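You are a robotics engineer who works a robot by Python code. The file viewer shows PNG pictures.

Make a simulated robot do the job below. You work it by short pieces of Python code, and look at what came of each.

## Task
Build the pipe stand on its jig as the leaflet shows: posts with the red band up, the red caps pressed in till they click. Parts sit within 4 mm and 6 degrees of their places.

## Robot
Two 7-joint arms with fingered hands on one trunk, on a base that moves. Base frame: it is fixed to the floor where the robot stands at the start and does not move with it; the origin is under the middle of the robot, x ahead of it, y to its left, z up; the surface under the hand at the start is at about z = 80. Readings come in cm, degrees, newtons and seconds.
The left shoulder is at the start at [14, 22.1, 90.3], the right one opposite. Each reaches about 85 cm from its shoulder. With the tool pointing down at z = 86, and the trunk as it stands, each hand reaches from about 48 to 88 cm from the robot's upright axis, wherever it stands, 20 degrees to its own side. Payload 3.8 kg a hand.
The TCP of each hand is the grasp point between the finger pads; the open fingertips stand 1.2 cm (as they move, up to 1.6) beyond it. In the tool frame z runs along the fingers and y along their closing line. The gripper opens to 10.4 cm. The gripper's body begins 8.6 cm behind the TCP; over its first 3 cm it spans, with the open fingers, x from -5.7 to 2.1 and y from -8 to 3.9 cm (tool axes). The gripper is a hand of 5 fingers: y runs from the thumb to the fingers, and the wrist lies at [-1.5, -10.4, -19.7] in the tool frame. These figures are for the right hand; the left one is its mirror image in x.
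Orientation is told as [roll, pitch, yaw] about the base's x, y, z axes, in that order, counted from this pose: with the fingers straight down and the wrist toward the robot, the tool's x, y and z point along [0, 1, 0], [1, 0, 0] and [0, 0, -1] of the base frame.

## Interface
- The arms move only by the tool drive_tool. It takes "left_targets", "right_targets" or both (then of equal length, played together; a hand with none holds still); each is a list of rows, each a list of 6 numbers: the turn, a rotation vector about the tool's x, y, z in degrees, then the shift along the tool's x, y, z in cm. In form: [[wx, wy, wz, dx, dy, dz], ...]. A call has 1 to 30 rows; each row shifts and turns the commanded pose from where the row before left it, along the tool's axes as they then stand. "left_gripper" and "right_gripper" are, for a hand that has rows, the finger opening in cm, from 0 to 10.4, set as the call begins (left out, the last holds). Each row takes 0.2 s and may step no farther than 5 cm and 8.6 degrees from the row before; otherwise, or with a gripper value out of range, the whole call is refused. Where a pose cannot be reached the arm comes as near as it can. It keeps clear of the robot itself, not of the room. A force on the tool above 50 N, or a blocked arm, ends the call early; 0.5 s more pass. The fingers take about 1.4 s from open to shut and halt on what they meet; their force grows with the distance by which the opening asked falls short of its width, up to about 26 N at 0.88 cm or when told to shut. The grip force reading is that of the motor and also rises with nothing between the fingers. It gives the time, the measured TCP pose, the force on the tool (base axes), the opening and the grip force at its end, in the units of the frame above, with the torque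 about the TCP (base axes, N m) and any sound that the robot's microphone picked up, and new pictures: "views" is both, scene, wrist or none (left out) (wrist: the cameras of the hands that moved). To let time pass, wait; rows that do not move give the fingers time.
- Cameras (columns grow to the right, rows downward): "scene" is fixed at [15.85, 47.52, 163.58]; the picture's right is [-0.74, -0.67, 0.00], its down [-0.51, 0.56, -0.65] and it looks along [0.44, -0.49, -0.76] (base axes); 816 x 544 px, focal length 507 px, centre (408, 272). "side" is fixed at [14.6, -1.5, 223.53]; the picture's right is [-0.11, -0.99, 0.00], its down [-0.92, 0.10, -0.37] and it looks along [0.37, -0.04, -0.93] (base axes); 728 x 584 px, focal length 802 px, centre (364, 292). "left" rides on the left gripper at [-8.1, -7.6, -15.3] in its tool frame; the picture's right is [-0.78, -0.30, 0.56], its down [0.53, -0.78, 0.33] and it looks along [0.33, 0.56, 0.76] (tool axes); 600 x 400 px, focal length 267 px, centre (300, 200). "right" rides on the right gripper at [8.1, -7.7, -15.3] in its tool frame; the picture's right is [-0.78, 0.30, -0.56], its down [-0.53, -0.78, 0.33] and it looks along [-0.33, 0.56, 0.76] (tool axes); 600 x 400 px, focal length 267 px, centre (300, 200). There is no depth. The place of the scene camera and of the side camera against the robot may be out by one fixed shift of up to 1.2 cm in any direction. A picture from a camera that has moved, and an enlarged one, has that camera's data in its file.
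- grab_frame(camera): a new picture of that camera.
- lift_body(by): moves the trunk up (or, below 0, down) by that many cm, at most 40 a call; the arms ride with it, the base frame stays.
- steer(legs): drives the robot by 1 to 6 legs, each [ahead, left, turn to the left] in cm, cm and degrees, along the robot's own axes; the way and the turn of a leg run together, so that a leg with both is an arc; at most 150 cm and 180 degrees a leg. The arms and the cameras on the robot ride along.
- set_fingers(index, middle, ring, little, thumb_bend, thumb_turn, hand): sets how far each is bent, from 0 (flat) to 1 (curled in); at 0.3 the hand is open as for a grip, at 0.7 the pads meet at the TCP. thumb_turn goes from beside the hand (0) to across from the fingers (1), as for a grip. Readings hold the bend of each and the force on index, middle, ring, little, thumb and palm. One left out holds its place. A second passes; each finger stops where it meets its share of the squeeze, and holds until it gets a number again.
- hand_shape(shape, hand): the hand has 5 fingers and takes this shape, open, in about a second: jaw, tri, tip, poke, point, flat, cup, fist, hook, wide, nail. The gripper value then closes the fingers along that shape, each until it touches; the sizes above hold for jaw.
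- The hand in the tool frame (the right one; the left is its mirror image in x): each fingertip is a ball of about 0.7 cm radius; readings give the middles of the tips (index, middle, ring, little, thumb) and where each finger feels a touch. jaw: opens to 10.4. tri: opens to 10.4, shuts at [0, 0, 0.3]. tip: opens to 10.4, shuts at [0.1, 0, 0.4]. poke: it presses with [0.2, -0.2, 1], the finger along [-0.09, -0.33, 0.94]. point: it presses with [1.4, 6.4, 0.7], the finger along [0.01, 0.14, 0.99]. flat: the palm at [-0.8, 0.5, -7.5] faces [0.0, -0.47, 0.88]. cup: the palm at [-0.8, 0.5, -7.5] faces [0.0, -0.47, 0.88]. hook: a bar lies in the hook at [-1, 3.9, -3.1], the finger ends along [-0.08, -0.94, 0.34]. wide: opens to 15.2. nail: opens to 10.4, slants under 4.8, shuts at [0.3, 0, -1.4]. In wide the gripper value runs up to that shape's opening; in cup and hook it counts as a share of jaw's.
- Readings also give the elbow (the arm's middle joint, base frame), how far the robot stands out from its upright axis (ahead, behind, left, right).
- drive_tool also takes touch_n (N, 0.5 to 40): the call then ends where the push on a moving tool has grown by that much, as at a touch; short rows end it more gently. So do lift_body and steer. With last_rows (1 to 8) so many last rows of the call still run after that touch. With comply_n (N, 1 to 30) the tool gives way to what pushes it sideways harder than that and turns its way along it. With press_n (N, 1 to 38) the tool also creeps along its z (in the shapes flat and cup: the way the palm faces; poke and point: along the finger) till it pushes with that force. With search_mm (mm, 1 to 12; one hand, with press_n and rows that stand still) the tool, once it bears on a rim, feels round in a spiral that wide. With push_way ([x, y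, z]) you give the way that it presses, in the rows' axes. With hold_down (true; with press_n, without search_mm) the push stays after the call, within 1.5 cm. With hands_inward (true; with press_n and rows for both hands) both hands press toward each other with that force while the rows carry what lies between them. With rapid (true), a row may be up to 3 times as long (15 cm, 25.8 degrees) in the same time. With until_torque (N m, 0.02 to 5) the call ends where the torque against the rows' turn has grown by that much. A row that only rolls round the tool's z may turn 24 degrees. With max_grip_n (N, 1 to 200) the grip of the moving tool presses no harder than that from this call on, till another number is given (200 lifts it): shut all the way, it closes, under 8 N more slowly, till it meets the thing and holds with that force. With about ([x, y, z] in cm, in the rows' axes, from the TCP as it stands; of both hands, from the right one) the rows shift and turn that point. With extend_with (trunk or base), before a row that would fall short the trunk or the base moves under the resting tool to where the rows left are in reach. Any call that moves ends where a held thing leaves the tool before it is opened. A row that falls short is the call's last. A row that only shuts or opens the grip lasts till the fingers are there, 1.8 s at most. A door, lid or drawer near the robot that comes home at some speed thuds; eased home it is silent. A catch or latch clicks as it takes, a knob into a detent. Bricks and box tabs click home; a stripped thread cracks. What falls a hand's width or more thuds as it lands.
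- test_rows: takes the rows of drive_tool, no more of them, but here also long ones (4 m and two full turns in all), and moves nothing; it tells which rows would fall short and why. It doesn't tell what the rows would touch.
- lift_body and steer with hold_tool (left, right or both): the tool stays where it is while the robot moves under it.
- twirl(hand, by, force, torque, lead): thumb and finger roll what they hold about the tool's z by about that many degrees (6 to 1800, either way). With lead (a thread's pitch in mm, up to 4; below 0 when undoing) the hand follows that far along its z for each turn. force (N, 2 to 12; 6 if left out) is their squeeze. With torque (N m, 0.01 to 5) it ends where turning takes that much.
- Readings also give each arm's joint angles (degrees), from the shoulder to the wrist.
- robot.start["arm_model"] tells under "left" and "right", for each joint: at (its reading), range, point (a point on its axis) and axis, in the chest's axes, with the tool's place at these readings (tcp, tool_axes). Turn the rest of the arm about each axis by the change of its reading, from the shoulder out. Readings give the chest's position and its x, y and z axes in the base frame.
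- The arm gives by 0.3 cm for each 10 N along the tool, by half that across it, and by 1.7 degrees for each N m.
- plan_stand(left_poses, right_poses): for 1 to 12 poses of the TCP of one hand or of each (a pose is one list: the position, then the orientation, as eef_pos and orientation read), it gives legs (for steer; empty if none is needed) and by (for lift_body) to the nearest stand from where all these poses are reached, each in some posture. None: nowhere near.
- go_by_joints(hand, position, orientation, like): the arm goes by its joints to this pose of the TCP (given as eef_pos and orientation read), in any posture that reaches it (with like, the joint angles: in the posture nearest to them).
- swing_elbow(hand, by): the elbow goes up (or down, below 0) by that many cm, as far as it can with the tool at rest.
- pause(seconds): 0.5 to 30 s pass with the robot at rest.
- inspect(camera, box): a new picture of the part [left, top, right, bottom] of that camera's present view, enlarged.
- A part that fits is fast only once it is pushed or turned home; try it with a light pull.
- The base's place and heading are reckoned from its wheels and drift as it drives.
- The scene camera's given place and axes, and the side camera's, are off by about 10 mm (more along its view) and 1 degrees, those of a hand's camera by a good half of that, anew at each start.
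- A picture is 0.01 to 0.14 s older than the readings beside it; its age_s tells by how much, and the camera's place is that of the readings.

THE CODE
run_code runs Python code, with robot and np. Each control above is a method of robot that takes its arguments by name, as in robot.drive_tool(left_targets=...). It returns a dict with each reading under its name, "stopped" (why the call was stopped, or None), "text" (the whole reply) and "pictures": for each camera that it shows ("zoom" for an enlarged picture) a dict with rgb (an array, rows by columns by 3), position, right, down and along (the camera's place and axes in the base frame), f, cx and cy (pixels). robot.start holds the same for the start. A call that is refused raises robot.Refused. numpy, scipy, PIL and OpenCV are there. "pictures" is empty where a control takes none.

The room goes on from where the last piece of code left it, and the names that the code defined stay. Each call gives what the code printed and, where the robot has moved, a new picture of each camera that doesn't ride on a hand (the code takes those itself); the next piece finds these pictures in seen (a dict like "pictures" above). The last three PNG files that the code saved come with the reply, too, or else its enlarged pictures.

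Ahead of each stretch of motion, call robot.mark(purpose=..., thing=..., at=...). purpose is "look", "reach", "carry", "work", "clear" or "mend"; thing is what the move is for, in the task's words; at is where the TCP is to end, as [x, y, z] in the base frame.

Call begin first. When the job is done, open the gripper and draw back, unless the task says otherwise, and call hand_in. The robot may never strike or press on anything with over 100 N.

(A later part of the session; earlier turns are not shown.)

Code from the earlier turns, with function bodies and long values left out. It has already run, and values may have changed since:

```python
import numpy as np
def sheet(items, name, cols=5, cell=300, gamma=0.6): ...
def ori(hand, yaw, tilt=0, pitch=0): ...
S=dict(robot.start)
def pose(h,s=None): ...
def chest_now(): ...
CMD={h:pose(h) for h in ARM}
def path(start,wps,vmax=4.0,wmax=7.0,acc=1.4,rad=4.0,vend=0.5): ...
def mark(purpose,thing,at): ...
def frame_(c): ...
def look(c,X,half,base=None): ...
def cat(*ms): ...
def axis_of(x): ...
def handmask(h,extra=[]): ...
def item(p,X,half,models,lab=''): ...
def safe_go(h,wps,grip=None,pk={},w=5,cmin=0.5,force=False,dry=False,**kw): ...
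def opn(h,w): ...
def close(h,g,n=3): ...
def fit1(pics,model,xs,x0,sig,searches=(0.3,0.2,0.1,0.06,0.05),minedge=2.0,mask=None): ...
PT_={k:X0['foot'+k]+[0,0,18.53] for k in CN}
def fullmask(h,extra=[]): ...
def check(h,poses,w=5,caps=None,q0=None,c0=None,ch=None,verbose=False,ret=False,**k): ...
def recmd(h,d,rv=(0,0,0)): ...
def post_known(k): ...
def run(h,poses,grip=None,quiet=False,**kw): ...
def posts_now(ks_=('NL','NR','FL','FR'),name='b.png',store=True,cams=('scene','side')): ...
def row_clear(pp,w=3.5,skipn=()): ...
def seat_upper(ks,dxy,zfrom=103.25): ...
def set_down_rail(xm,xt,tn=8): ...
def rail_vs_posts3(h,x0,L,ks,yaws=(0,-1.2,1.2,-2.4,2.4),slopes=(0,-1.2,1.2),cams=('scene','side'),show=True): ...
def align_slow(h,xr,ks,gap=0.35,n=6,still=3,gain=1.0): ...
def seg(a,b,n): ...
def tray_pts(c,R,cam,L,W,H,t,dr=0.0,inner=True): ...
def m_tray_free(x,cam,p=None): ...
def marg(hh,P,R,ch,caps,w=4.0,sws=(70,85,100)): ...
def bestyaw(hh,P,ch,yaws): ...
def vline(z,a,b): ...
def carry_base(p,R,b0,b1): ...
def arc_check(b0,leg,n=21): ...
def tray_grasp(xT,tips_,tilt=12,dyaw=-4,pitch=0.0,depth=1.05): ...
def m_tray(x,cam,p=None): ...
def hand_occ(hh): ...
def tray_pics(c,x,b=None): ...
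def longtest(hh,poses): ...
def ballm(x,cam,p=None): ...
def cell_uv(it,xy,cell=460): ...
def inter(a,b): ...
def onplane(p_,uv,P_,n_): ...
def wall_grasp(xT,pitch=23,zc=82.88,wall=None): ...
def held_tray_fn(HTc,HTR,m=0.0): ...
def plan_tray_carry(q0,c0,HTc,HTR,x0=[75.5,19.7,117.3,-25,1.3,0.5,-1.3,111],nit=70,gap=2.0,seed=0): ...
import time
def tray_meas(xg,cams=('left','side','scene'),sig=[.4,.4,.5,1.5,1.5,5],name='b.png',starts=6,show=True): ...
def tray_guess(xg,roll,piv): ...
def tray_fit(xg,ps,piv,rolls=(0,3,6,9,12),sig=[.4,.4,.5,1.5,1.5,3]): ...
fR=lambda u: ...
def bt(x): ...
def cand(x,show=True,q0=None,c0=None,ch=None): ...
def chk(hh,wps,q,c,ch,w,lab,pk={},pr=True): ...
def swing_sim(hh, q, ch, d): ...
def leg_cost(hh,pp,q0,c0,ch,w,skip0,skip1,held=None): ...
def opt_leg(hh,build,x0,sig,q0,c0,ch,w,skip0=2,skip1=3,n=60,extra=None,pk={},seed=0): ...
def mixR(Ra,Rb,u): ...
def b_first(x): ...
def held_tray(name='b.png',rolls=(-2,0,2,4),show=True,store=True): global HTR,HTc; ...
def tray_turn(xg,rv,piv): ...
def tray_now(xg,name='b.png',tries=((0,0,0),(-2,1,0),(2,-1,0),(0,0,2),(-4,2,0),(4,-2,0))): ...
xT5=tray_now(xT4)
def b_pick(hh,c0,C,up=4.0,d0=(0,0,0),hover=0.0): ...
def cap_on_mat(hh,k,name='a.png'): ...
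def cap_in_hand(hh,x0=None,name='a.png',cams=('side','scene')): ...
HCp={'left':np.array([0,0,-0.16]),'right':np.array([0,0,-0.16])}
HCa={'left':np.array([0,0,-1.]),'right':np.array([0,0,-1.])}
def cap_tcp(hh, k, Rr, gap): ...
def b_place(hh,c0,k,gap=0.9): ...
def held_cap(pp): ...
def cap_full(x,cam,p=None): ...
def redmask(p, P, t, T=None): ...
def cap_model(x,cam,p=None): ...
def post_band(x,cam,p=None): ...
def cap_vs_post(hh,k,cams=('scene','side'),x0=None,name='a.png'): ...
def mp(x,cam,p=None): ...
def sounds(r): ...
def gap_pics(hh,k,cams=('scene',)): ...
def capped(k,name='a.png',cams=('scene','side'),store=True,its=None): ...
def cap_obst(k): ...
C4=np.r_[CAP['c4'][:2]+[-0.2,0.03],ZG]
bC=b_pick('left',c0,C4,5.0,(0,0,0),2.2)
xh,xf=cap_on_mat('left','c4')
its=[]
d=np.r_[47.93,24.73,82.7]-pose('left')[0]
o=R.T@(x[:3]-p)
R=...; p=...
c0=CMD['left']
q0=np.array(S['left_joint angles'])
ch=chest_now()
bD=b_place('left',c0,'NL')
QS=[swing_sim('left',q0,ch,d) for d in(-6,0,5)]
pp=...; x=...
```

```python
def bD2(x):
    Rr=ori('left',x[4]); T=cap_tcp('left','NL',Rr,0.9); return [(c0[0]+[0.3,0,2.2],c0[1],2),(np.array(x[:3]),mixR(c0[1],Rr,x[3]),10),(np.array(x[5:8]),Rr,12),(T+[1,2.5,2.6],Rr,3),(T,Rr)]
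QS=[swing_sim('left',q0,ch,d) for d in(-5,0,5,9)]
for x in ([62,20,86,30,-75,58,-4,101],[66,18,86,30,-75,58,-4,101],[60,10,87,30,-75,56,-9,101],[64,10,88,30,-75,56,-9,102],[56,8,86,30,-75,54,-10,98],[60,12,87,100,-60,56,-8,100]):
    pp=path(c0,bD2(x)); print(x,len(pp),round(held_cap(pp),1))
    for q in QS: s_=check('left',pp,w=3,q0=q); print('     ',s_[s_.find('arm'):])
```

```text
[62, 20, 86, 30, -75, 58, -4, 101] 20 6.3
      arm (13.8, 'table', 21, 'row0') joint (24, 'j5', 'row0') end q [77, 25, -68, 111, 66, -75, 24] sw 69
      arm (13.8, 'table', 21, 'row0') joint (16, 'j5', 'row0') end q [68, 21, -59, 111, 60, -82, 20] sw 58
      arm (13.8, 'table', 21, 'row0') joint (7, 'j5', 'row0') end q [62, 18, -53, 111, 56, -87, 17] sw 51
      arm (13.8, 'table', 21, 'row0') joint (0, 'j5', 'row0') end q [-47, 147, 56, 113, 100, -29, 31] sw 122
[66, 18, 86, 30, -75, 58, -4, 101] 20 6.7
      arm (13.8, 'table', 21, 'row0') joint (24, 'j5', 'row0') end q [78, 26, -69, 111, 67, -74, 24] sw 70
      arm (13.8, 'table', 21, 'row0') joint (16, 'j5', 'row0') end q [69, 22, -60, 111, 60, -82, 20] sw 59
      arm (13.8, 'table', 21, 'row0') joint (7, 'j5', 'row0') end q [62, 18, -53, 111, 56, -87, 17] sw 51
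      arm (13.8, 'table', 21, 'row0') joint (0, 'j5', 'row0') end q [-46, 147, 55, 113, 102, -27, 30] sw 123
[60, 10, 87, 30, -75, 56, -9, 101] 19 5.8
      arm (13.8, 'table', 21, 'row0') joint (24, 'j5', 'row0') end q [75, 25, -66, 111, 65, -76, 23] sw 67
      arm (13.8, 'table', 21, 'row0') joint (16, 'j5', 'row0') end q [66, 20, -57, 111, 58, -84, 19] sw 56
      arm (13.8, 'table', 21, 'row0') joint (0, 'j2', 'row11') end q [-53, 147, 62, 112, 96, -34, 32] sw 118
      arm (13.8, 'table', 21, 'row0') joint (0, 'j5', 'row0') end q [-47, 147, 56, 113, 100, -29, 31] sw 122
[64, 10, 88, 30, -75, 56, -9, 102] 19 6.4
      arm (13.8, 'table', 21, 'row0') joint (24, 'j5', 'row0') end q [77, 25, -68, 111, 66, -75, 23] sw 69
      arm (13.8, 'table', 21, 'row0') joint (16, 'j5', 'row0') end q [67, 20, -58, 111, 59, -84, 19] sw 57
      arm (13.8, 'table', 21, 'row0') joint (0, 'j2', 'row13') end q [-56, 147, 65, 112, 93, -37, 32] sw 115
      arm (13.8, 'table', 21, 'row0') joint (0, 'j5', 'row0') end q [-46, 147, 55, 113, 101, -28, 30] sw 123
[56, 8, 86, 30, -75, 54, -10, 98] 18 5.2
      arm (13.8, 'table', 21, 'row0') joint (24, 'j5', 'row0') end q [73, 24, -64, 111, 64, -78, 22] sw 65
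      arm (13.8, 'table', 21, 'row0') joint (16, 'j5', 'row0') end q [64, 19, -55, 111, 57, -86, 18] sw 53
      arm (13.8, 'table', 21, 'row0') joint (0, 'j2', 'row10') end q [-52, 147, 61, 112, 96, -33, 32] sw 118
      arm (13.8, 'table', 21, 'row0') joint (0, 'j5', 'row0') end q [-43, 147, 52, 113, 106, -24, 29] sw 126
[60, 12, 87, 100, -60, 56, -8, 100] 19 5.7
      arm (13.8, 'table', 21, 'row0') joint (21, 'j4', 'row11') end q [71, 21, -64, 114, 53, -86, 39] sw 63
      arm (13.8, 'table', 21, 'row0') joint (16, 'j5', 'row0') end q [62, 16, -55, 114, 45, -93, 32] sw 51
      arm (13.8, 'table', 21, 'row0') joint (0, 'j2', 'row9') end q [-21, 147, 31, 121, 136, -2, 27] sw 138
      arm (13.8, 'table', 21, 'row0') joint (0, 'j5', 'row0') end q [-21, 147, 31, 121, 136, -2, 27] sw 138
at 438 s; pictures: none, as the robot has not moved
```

```python
x=[62,19,86.5,30,-72,58,-4,101]; pp=path(c0,bD2(x)); print(row_clear(pp,w=3).round(1).T)
mark('carry','red cap',pp[-1][0]-[0,0,2.1])
r=safe_go('left',bD2(x),w=3); print(S['left_joint angles'],S['left_finger forces'],S['left_fingertips'])
xc,off=cap_vs_post('left','NL')
```

```text
[[ 9.   9.   9.   9.   9.   9.   9.   9.   9.   9.   9.   9.   9.   9.   8.3  5.6  3.9  3.2  2.   1.6]
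 [13.8 15.  15.4 15.9 16.9 18.6 20.6 22.6 24.1 22.9 22.1 21.5 21.1 20.9 21.  20.1 19.4 18.4 16.7 15.8]]
20 hand (1.6, 'PNL', 0, 'row19') arm (13.8, 'table', 21, 'row0') joint (16, 'j5', 'row0') end q [68, 21, -59, 112, 58, -84, 23] sw 58 
   every row is in reach
t442.4 left p [ 47.43 -23.65 106.24] rpy [ -0.2    0.   -71.62] err [0.11 0.02 0.02] [-0.06  0.19  0.38] F [-0.5, 0.0, -0.3] w 2.22 g 15.5 ff [7.7, 7.1, 0.0, 0.0, 13.9, 0.0] sw 57 elb [46.23, 16.39, 111.14] lift -30.1
   > left joints allow a turn about the tool's z of: [170.0, -160.0]
[66.5, 20.1, -57.6, 111.3, 57.0, -84.3, 22.3] [7.7, 7.1, 0.0, 0.0, 13.9, 0.0] [[-0.96, 1.86, 0.43], [0.82, 1.78, 0.39], [2.52, -0.47, -6.55], [3.72, -0.59, -6.92], [0.02, -1.8, 0.34]]
cap [ 47.27 -23.95 106.38   0.13  -0.55  -0.13   0.01  -0.07   0.01   0.01] 0.85 227 sd [0.03 0.03 0.05 1.1  1.18] 
  plug bottom - post top [0.   0.   0.86] post [ 47.26 -23.94 103.43] [-0.11  0.07]
at 442 s; pictures: scene, side, a.png
```

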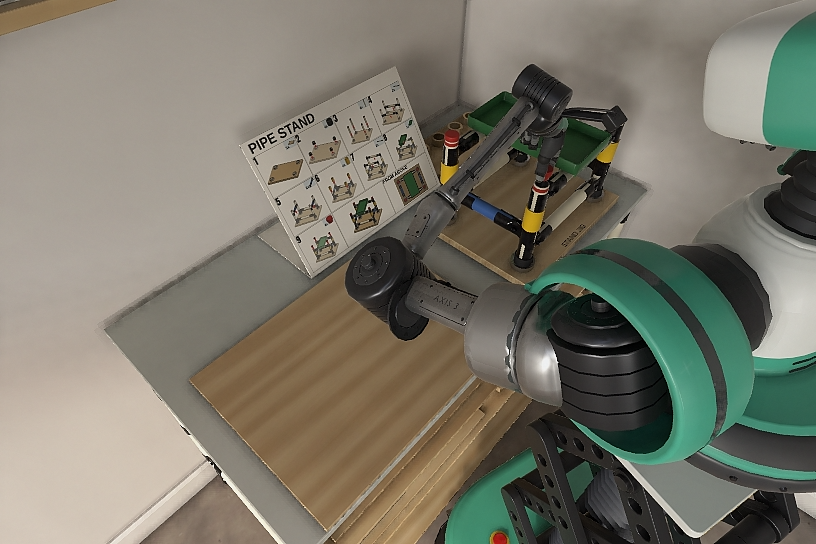

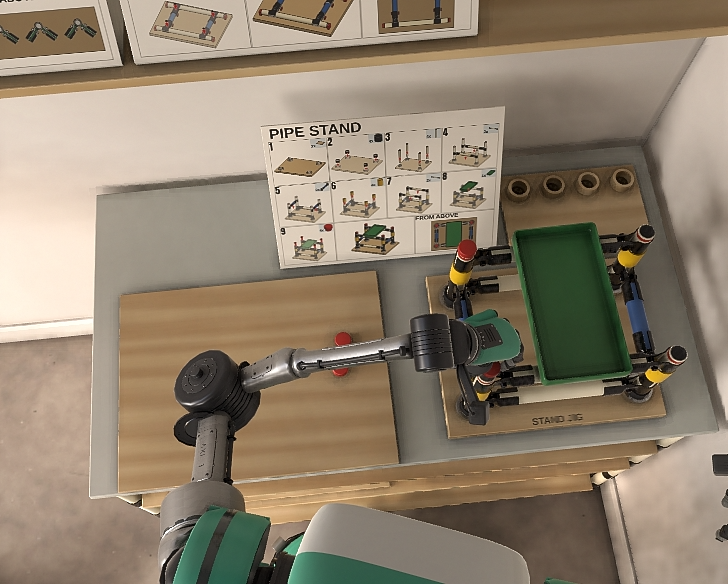

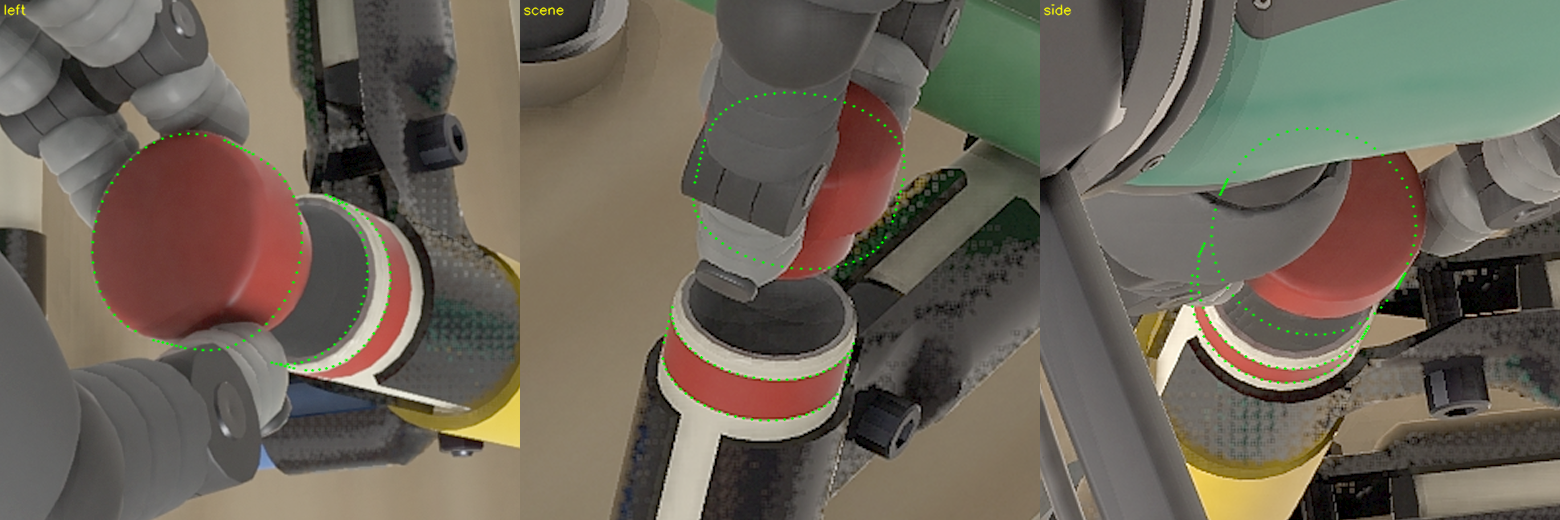

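```python
def cap_vs_post(hh,k,cams=('scene','side'),x0=None,name='a.png',offs=((0,0),(0.25,0),(0.25,-0.2),(0.25,0.2),(0.45,0),(0,0.25),(0,-0.25),(-0.2,0))):
    p,Rm=pose(hh); a=Rm@HCa[hh]
    if x0 is None: x0=np.r_[p+Rm@HCp[hh],np.degrees(np.arctan(a[:2]/a[2]))]
    b=frame_(hh); X=PT_[k]+[0,0,0.9]; ps=[z for z in (look(c,X,4,b if c==hh else None) for c in (hh,)+tuple(cams)) if z is not None]
    def pk(d):
        x=post_known(k).copy(); x[:2]+=d; x[3:5]+=np.degrees(d/21.); return x
    def m(x,cam,p):
        d=x[5:8] if p['cam']==hh else np.zeros(3)
        P,T=cat(cap_model(x[:5],cam+d),post_band(pk(x[8:10]),cam+d)); return P-d,T
    fm=fullmask(hh); hm=handmask(hh,[])
    def mk(q,P,t): return redmask(q,P,t)&(fm(q,P,t) if q['cam']==hh else hm(q,P,t))
    res=[]
    for o in offs:
        o=np.r_[o,0]; g=np.r_[x0[:3]+o,x0[3:],o,0,0]
        x,inf=fit1(ps,m,g,g,[.2,.2,.15,1.5,1.5,.2,.2,.1,.12,.12],mask=mk,searches=(0.25,0.15,0.1,0.06)); res.append((inf['inl']*inf['n'],x,inf))
    res.sort(key=lambda t:-t[0]); _,x,inf=res[0]; print([(int(s),x_[:2].round(2).tolist()) for s,x_,i in res[:4]])
    PT_[k]=PT_[k]+np.r_[x[8:10],0]; bot=x[:3]-2.1*axis_of(x[3:5]); print('cap',x,inf['inl'],inf['n'],'\n  plug bottom - post top',bot-PT_[k],'post',PT_[k],post_known(k)[3:])
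    x_=x.copy(); x_[8:]=0; sheet([item(q,X,4,[(m,x_)],q['cam']) for q in ps],name,cols=3,cell=520,gamma=0.6); return x,bot-PT_[k]
xc,off=cap_vs_post('left','NL')
```

```text
[(261, [47.46, -24.11]), (258, [47.46, -24.11]), (256, [47.46, -24.11]), (193, [47.28, -23.96])]
cap [ 47.46 -24.11 106.63   0.97  -1.02   0.18  -0.16   0.01  -0.    -0.01] 0.87 300 
  plug bottom - post top [ 0.16 -0.13  1.11] post [ 47.26 -23.94 103.43] [-0.12  0.06]
at 442 s; pictures: a.png
```

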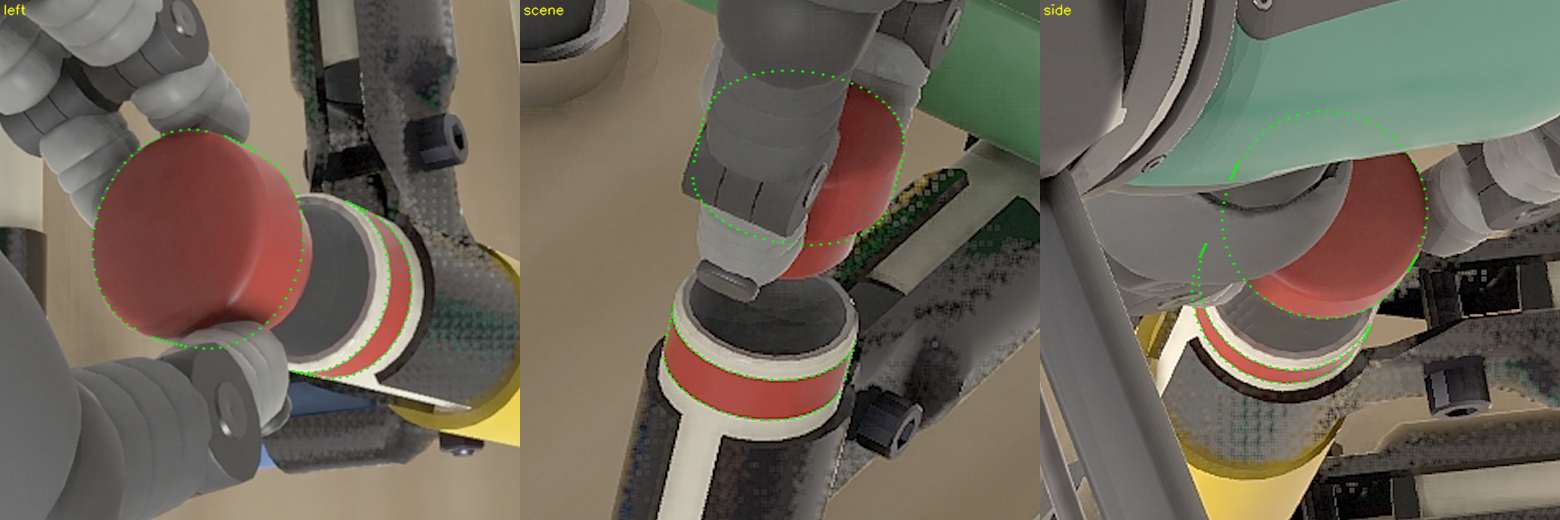

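```python
z0=pose('left')[0][2]; pA=pose('left')[0]; xA_=xc.copy()
P=CMD['left'][0]+[-0.19,0.15,-0.85]
r=safe_go('left',[(P,None)],pk=dict(vmax=0.3,wmax=3,acc=0.3),w=3)
xc,off=cap_vs_post('left','NL',x0=np.r_[xA_[:3]+pose('left')[0]-pA,xA_[3:5]],offs=((0,0),(0.12,0),(-0.12,0),(0,0.12),(0,-0.12)))
```

```text
3 hand (1.0, 'PNL', 0, 'row2') arm (15.1, 'PNL', 21, 'row2') joint (30, 'j6', 'row0') end q [65, 21, -58, 112, 56, -84, 22] sw 56 
   every row is in reach
t443.3 left p [ 47.16 -23.47 105.44] rpy [ -0.2   -0.1  -71.72] err [0.03 0.06 0.07] [-0.16  0.16  0.28] F [0.3, -0.5, -0.4] w 2.27 g 15.0 ff [8.6, 7.1, 0.0, 0.0, 14.3, 0.0] sw 57 elb [46.45, 16.77, 110.81] lift -30.1
   > left joints allow a turn about the tool's z of: [180.0, -160.0]
[(246, [47.28, -23.85]), (246, [47.28, -23.85]), (195, [47.12, -23.74]), (193, [47.12, -23.74])]
cap [ 47.28 -23.85 105.84   1.46  -1.5    0.18  -0.08   0.05   0.     0.  ] 0.86 287 
  plug bottom - post top [-0.04  0.15  0.31] post [ 47.26 -23.94 103.43] [-0.12  0.06]
at 443 s; pictures: scene, side, a.png
```

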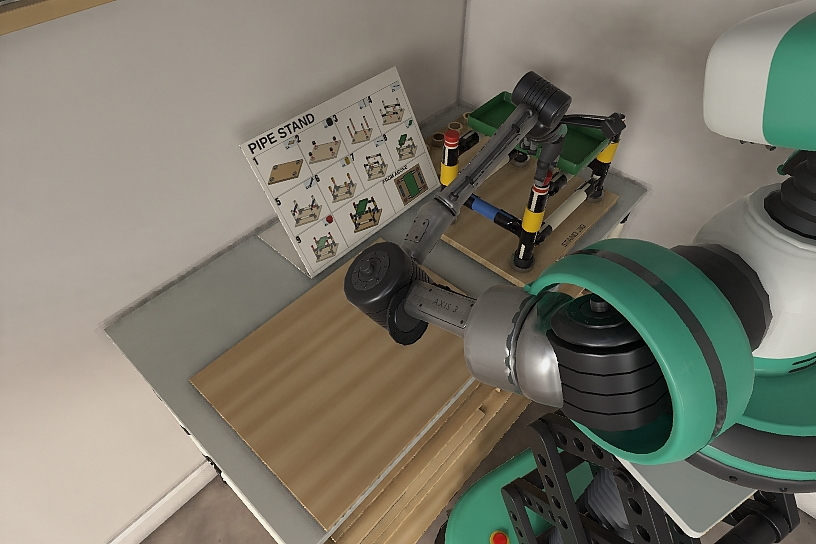

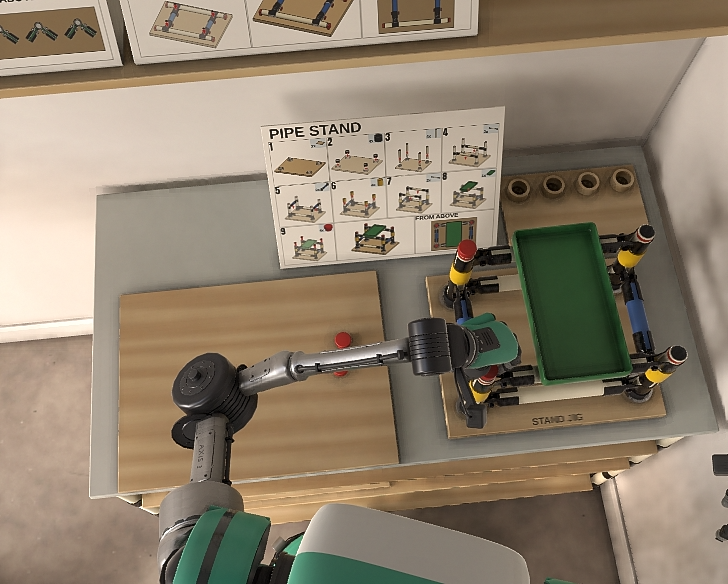

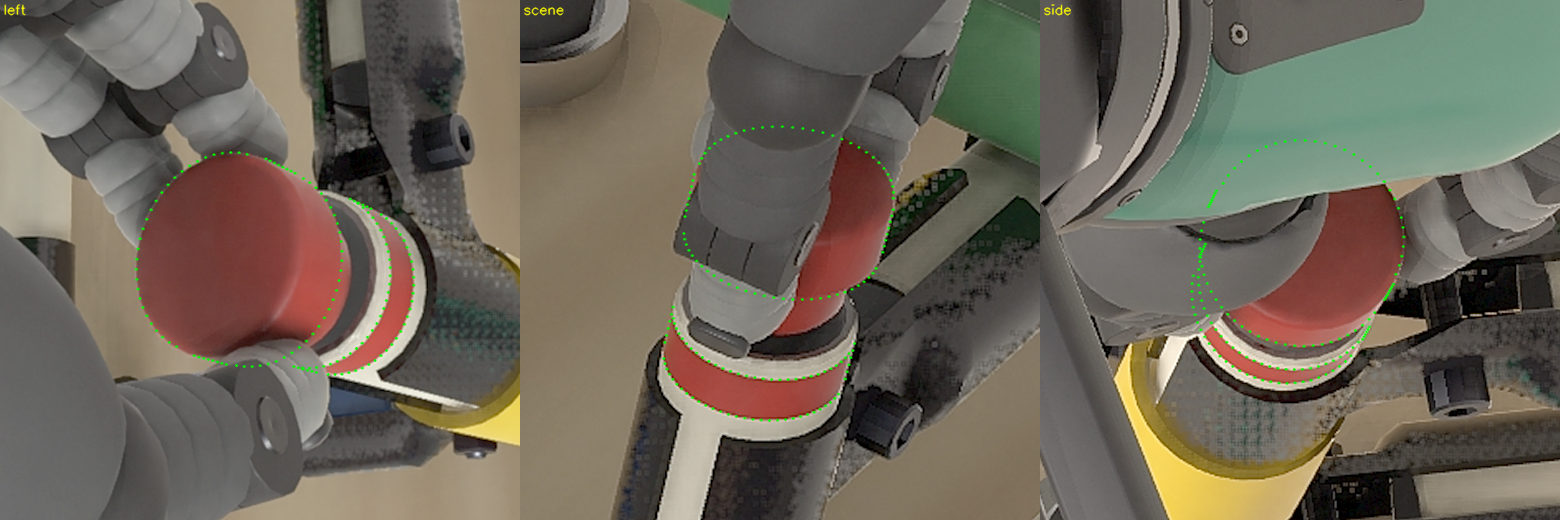

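```python
def press_cap(hh,k,dxy,xc,tn=9,over=0.45):
    z0=pose(hh)[0][2]; P=CMD[hh][0]+np.r_[dxy,-0.08]; dz=xc[2]-104.5
    mark('work','red cap',pose(hh)[0]+np.r_[dxy,-dz])
    r=safe_go(hh,[(P,None,0.05),(P-[0,0,dz-0.08+over],None)],pk=dict(vmax=0.2,wmax=3,acc=0.3),w=3,touch_n=tn)
    print('sank %.2f of %.2f'%(z0-pose(hh)[0][2],dz),sounds(r),S[hh+'_fingertips']); return r
r=press_cap('left','NL',[0.0,-0.11],xc)
it0=gap_pics('left','NL'); sheet(it0,'a.png',cols=4,cell=400,gamma=0.55)
```

```text
10 hand (-0.3, 'PNL', 0, 'row9') arm (13.5, 'PNL', 21, 'row9') joint (31, 'j6', 'row0') end q [64, 21, -59, 112, 54, -82, 22] sw 56 
   every row is in reach
t445.5 left p [ 47.36 -23.55 103.9 ] rpy [ -0.1   -0.4  -71.62] err [0.23 0.09 0.32] [-0.41 -0.03  0.38] F [0.3, -1.0, 5.5] w 2.33 g 14.8 ff [9.2, 7.7, 0.0, 0.0, 14.9, 0.1] sw 57 elb [46.05, 17.01, 109.94] lift -30.1
   > left joints allow a turn about the tool's z of: [180.0, -160.0]
   > heard: snap
sank 1.54 of 1.34 ['heard: snap'] [[-0.82, 1.88, 0.41], [0.89, 1.64, 0.29], [2.52, -0.47, -6.55], [3.72, -0.59, -6.92], [0.01, -1.84, 0.28]]
at 446 s; pictures: scene, side, a.png
```

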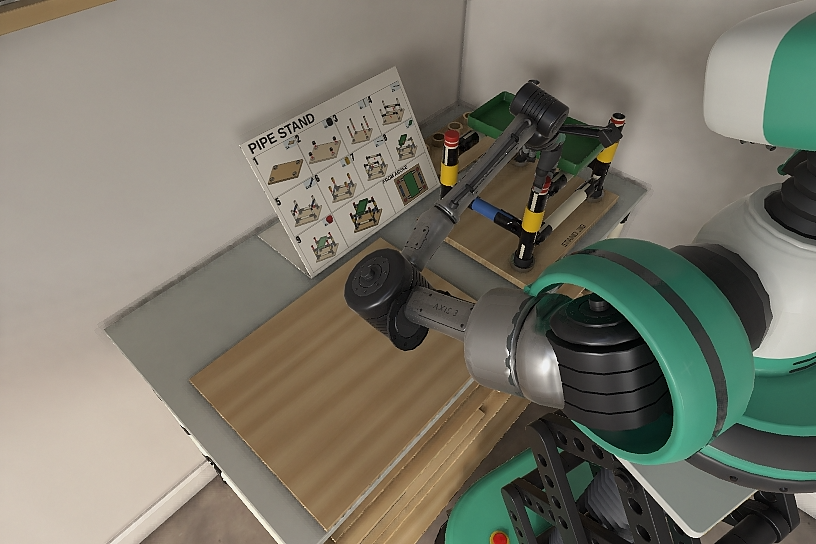

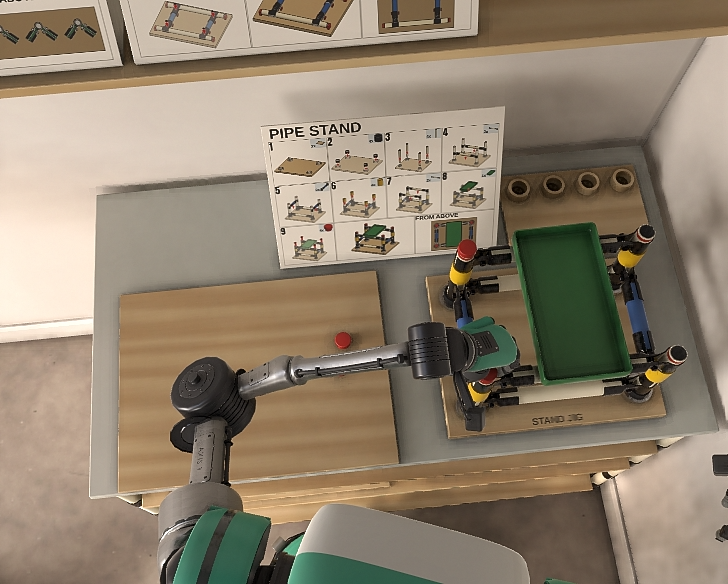

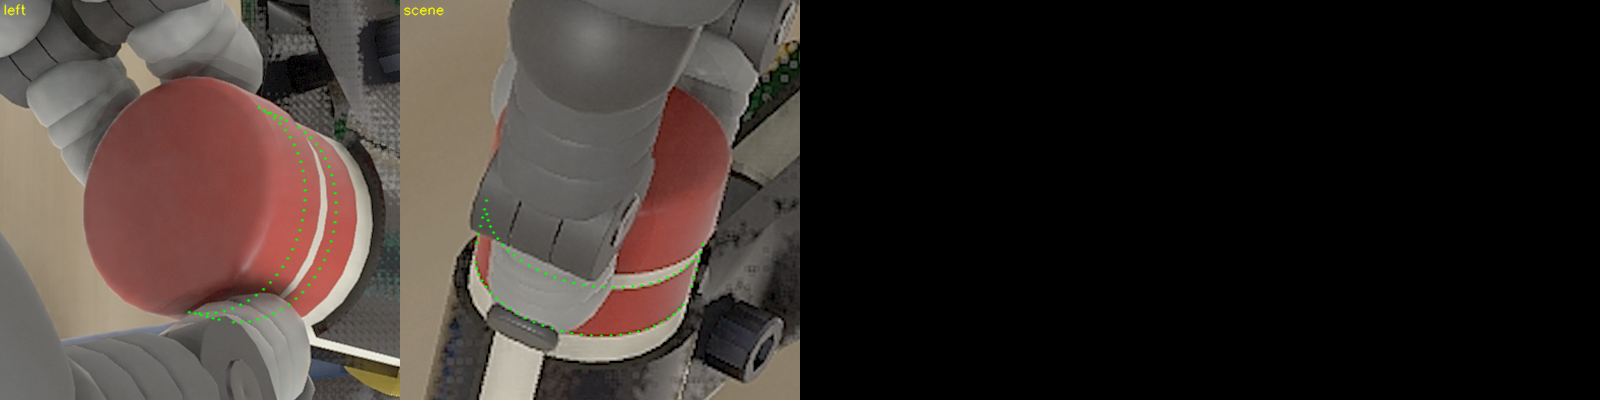

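```python
def pull_cap(hh,k,it0,up=0.68):
    zh=pose(hh)[0][2]; mark('work','red cap',pose(hh)[0]+[0,0,0.25]); T=(CMD[hh][0]+[0,0,up],CMD[hh][1])
    r=run(hh,path(CMD[hh],[T],vmax=0.25,acc=0.3)+[T]*2,touch_n=10)
    print('rose',pose(hh)[0][2]-zh,sounds(r),S.get(hh+'_mean force'))
    sheet(it0+gap_pics(hh,k),'a.png',cols=4,cell=400,gamma=0.55); return r
r=pull_cap('left','NL',it0,0.72)
x=capped('NL',name='b.png')
```

```text
t446.7 left p [ 47.23 -23.65 104.2 ] rpy [ -0.3   -0.2  -71.62] err [ 0.1  -0.01 -0.1 ] [-0.28  0.22  0.38] F [-0.5, 0.0, -1.8] w 2.32 g 15.0 ff [8.3, 6.7, 0.0, 0.0, 13.7, 0.0] sw 57 elb [46.11, 16.72, 110.18] lift -30.1
   > left joints allow a turn about the tool's z of: [180.0, -160.0]
rose 0.29999999999999716 [] [-0.19, -0.08, -1.07]
NL post top [ 47.26 -23.96 103.58] cap top above it 1.07 off foot [-0.04  0.01] 0.77 137
at 447 s; pictures: scene, side, a.png, b.png
```

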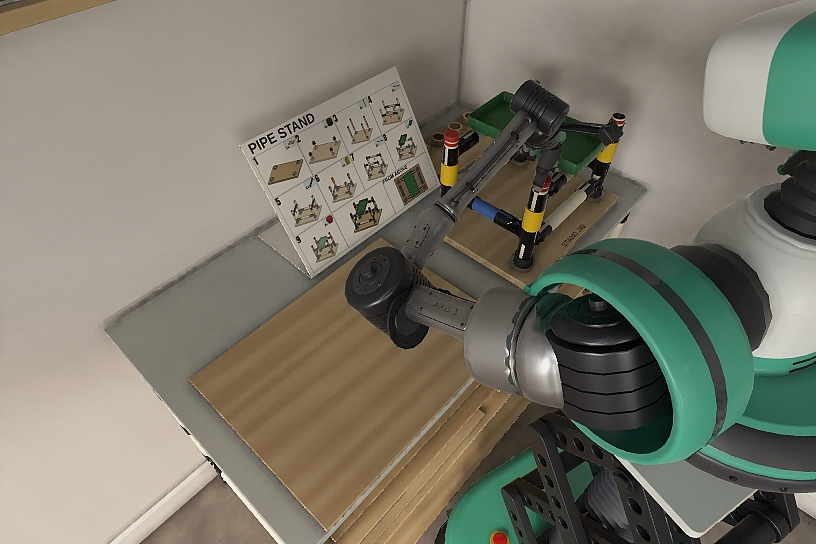

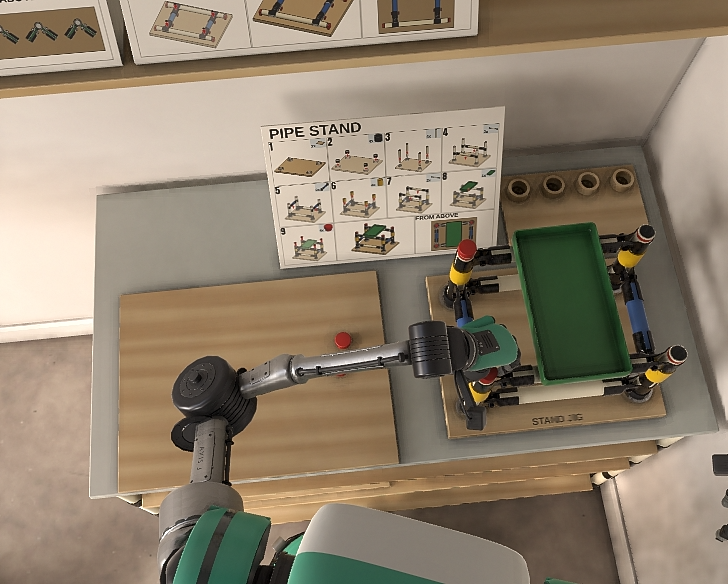

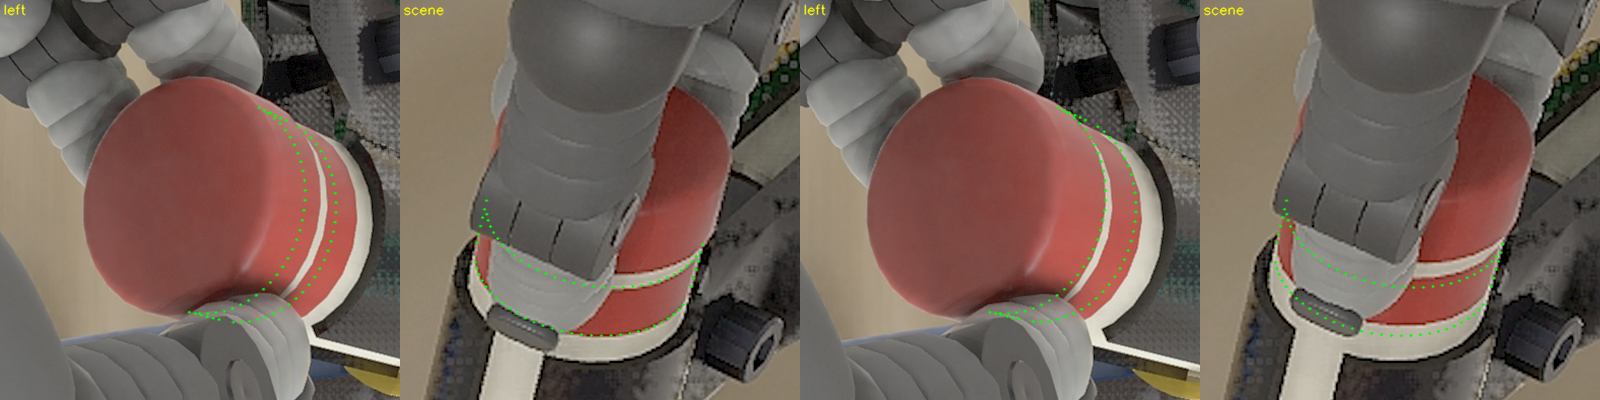

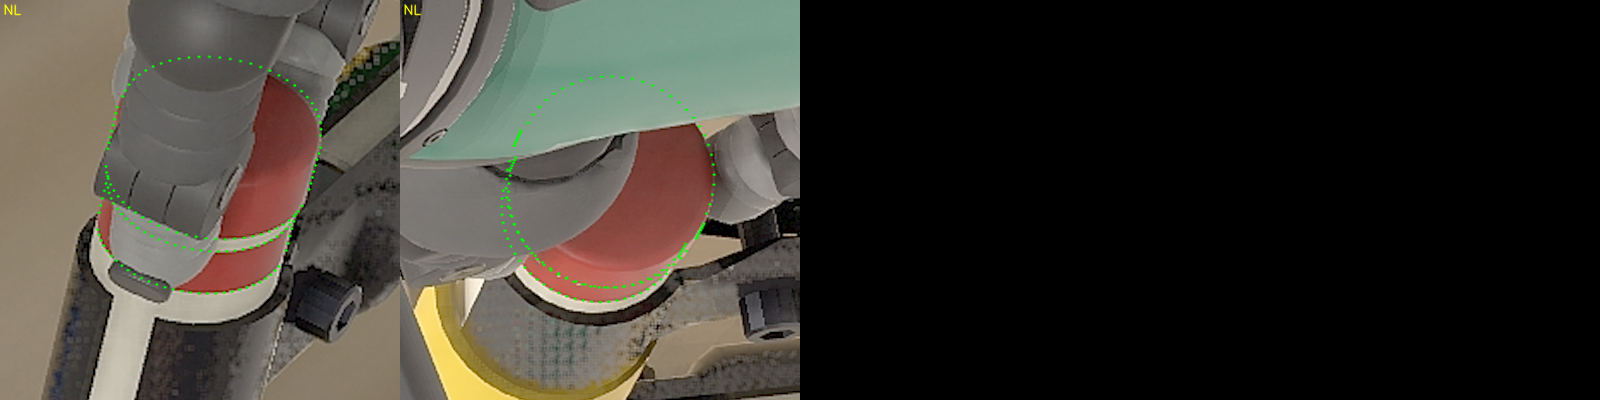

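```python
def seat_release(hh,k,dxy=(0,0),dn=0.52):
    mark('work','red cap',pose(hh)[0]+np.r_[dxy,-0.25])
    r=run(hh,path(CMD[hh],[(CMD[hh][0]+np.r_[dxy,-dn],None)],vmax=0.25,acc=0.3))
    mark('clear','red cap',pose(hh)[0]); r=opn(hh,4.6); cap_obst(k); return capped(k)
x=seat_release('left','NL')
c0=CMD['left']; q0=np.array(S['left_joint angles']); ch=chest_now()
for E,via in(([62,28,104],[58,-4,109]),([66,26,106],[60,-6,110]),([66,24,108],[58,-6,110])):
    wpsL=[(c0[0]+[0,0,5],c0[1],2),(np.array(via,float),c0[1],12),(np.array(E,float),ori('left',-55))]; pp=path(c0,wpsL); print(E,len(pp))
    for d in(-5,0,5): print('   ',check('left',pp,w=4.6,q0=swing_sim('left',q0,ch,d)))
print(row_clear(pp,w=4.6).round(1).T)
```

```text
t447.6 left p [ 47.32 -23.67 104.1 ] rpy [ -0.2   -0.4  -71.62] err [ 0.19 -0.03  0.32] [-0.44  0.07  0.38] F [0.7, -0.7, 3.9] w 2.27 g 15.5 ff [8.0, 7.3, 0.0, 0.0, 13.9, 0.0] sw 57 elb [45.71, 17.15, 109.87] lift -30.1
   > left joints allow a turn about the tool's z of: [180.0, -160.0]
t449.3 left p [ 47.34 -23.66 103.78] rpy [ -0.3   -0.2  -71.62] err [ 0.21 -0.02  0.  ] [-0.28  0.22  0.38] F [0.1, 0.3, 0.0] w 4.55 g 0.0 ff [0.0, 0.0, 0.0, 0.0, 0.0, 0.0] sw 57 elb [45.69, 16.93, 110.0] lift -30.1
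   > left joints allow a turn about the tool's z of: [180.0, -160.0]
NL post top [ 47.28 -23.91 103.43] cap top above it 1.02 off foot [-0.02  0.05] 0.58 140
[62, 28, 104] 18
    hand (0.5, 'PNL', 0, 'row0') arm (13.7, 'PNL', 21, 'row0') joint (24, 'j6', 'row2') end q [-9, 64, 36, 103, 91, -85, -36] sw 57
    hand (0.5, 'PNL', 0, 'row0') arm (13.7, 'PNL', 21, 'row0') joint (26, 'j4', 'row6') end q [36, 109, -43, 103, 133, -50, -51] sw 108
    hand (0.5, 'PNL', 0, 'row0') arm (13.7, 'PNL', 21, 'row0') joint (26, 'j4', 'row6') end q [44, 107, -49, 103, 128, -52, -48] sw 104
[66, 26, 106] 18
    hand (0.5, 'PNL', 0, 'row0') arm (13.7, 'PNL', 21, 'row0') joint (24, 'j6', 'row2') end q [5, 74, 17, 96, 97, -78, -34] sw 66
    hand (0.5, 'PNL', 0, 'row0') arm (13.7, 'PNL', 21, 'row0') joint (28, 'j6', 'row2') end q [28, 97, -25, 96, 120, -59, -41] sw 95
    hand (0.5, 'PNL', 0, 'row0') arm (13.7, 'PNL', 21, 'row0') joint (30, 'j4', 'row3') end q [42, 95, -37, 96, 117, -61, -40] sw 91
[66, 24, 108] 17
    hand (0.5, 'PNL', 0, 'row0') arm (13.6, 'shelf', 25, 'row16') joint (24, 'j6', 'row2') end q [13, 76, 11, 97, 97, -79, -30] sw 66
    hand (0.5, 'PNL', 0, 'row0') arm (13.8, 'shelf', 25, 'row16') joint (28, 'j6', 'row2') end q [29, 94, -20, 97, 115, -64, -35] sw 89
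    hand (0.5, 'PNL', 0, 'row0') arm (13.8, 'shelf', 25, 'row16') joint (28, 'j4', 'row4') end q [44, 92, -34, 97, 113, -65, -34] sw 87
[[ 0.5  2.2  3.2  5.1  8.2  9.   9.   9.   9.   9.   9.   9.   9.   9.   9.   9.   9. ]
 [13.8 16.1 18.5 20.4 21.4 19.6 18.1 16.9 16.  15.4 15.  14.7 14.4 14.1 13.9 13.8 13.8]]
at 449 s; pictures: scene, side, a.png
```

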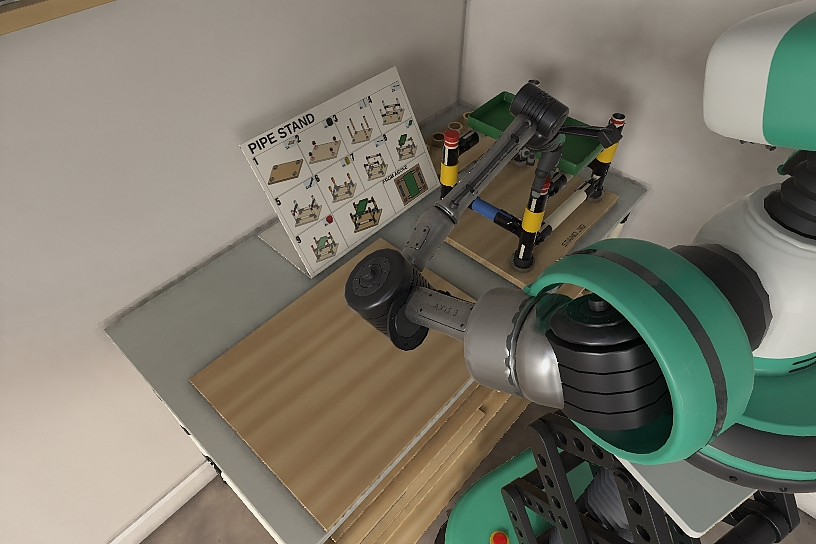

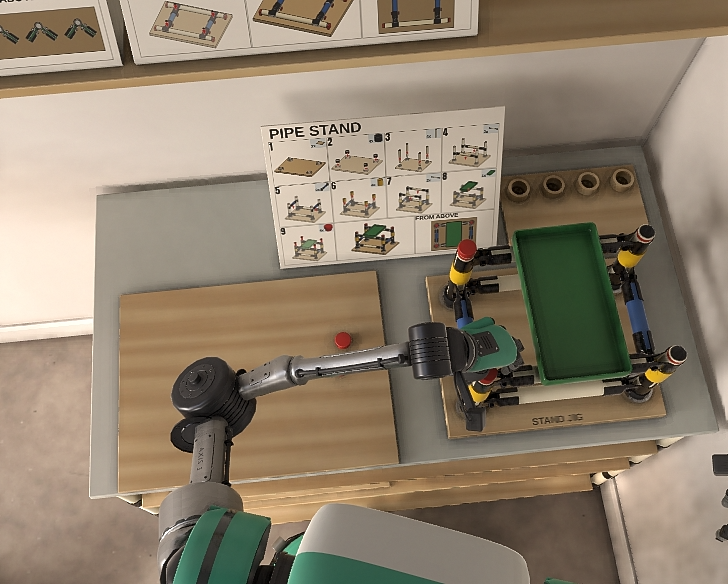

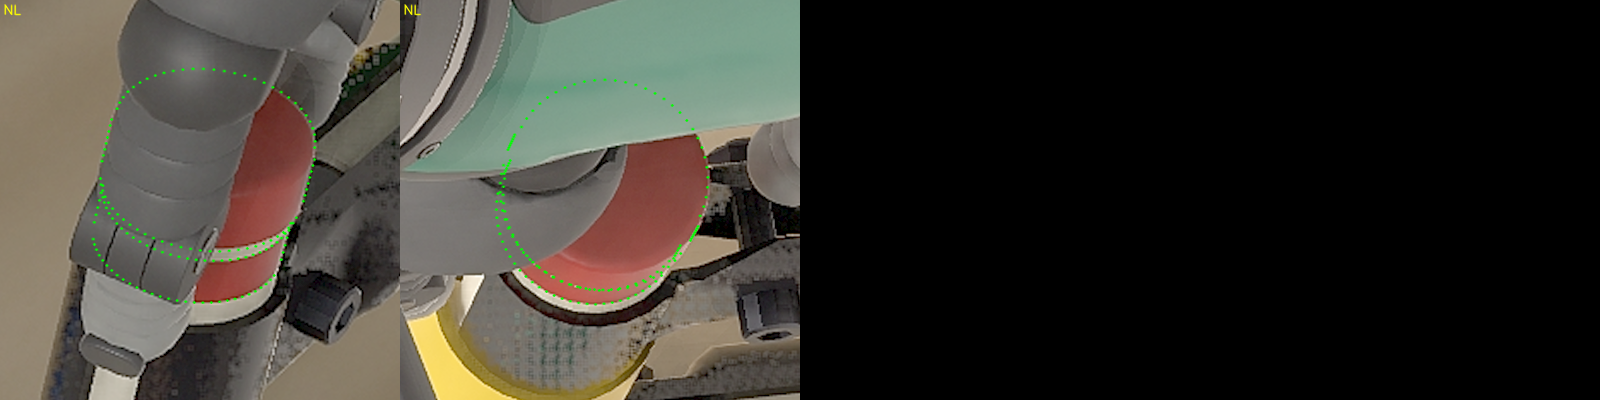

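```python
wpsL=[(c0[0]+[0,0,5],c0[1],2),(np.array([58.,-4,109]),c0[1],12),(np.array([64.,28,105]),ori('left',-55))]
mark('clear','red cap',wpsL[-1][0])
r=safe_go('left',wpsL,w=4.6)
h='right'
its=[]; capped('FL',its=its); capped('NL',its=its); sheet(its,'b.png',cols=4,cell=400,gamma=0.55)
posts_now(('NR','FR'),name='a.png'); xT6=tray_now(xT5,name='c.png')
```

```text
18 hand (0.5, 'PNL', 0, 'row0') arm (13.8, 'PNL', 21, 'row0') joint (27, 'j4', 'row4') end q [32, 105, -37, 98, 129, -54, -48] sw 104 
   every row is in reach
t453.4 left p [ 64.    28.08 105.23] rpy [ -0.1    0.1  -54.62] err [-0.    0.08  0.23] [0.02 0.14 0.38] F [-0.3, 0.0, -0.7] w 4.55 g 0.1 ff [0.1, 0.0, 0.1, 0.0, 0.0, 0.0] sw 103 elb [26.95, 44.39, 128.63] lift -30.1
   > left joints allow a turn about the tool's z of: [70.0, -50.0]
FL post top [ 68.27 -24.11 103.42] cap top above it 1.07 off foot [-0.08  0.04] 0.71 296
NL post top [ 47.28 -23.92 103.42] cap top above it 1.01 off foot [-0.03  0.05] 0.67 296
NR [ 47.28 -53.97 103.43] off foot [ 0.09  0.05 18.54] 0.61 316
FR [ 68.35 -54.14 103.44] off foot [ 0.12  0.06 18.56] 0.66 316
tray [ 57.83 -39.11 103.83   0.57  -0.09  -0.41] 0.83 vs place [ 0.05 -0.05  0.18  0.72 -0.09 -0.41]
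at 453 s; pictures: scene, side, b.png, a.png, c.png
```

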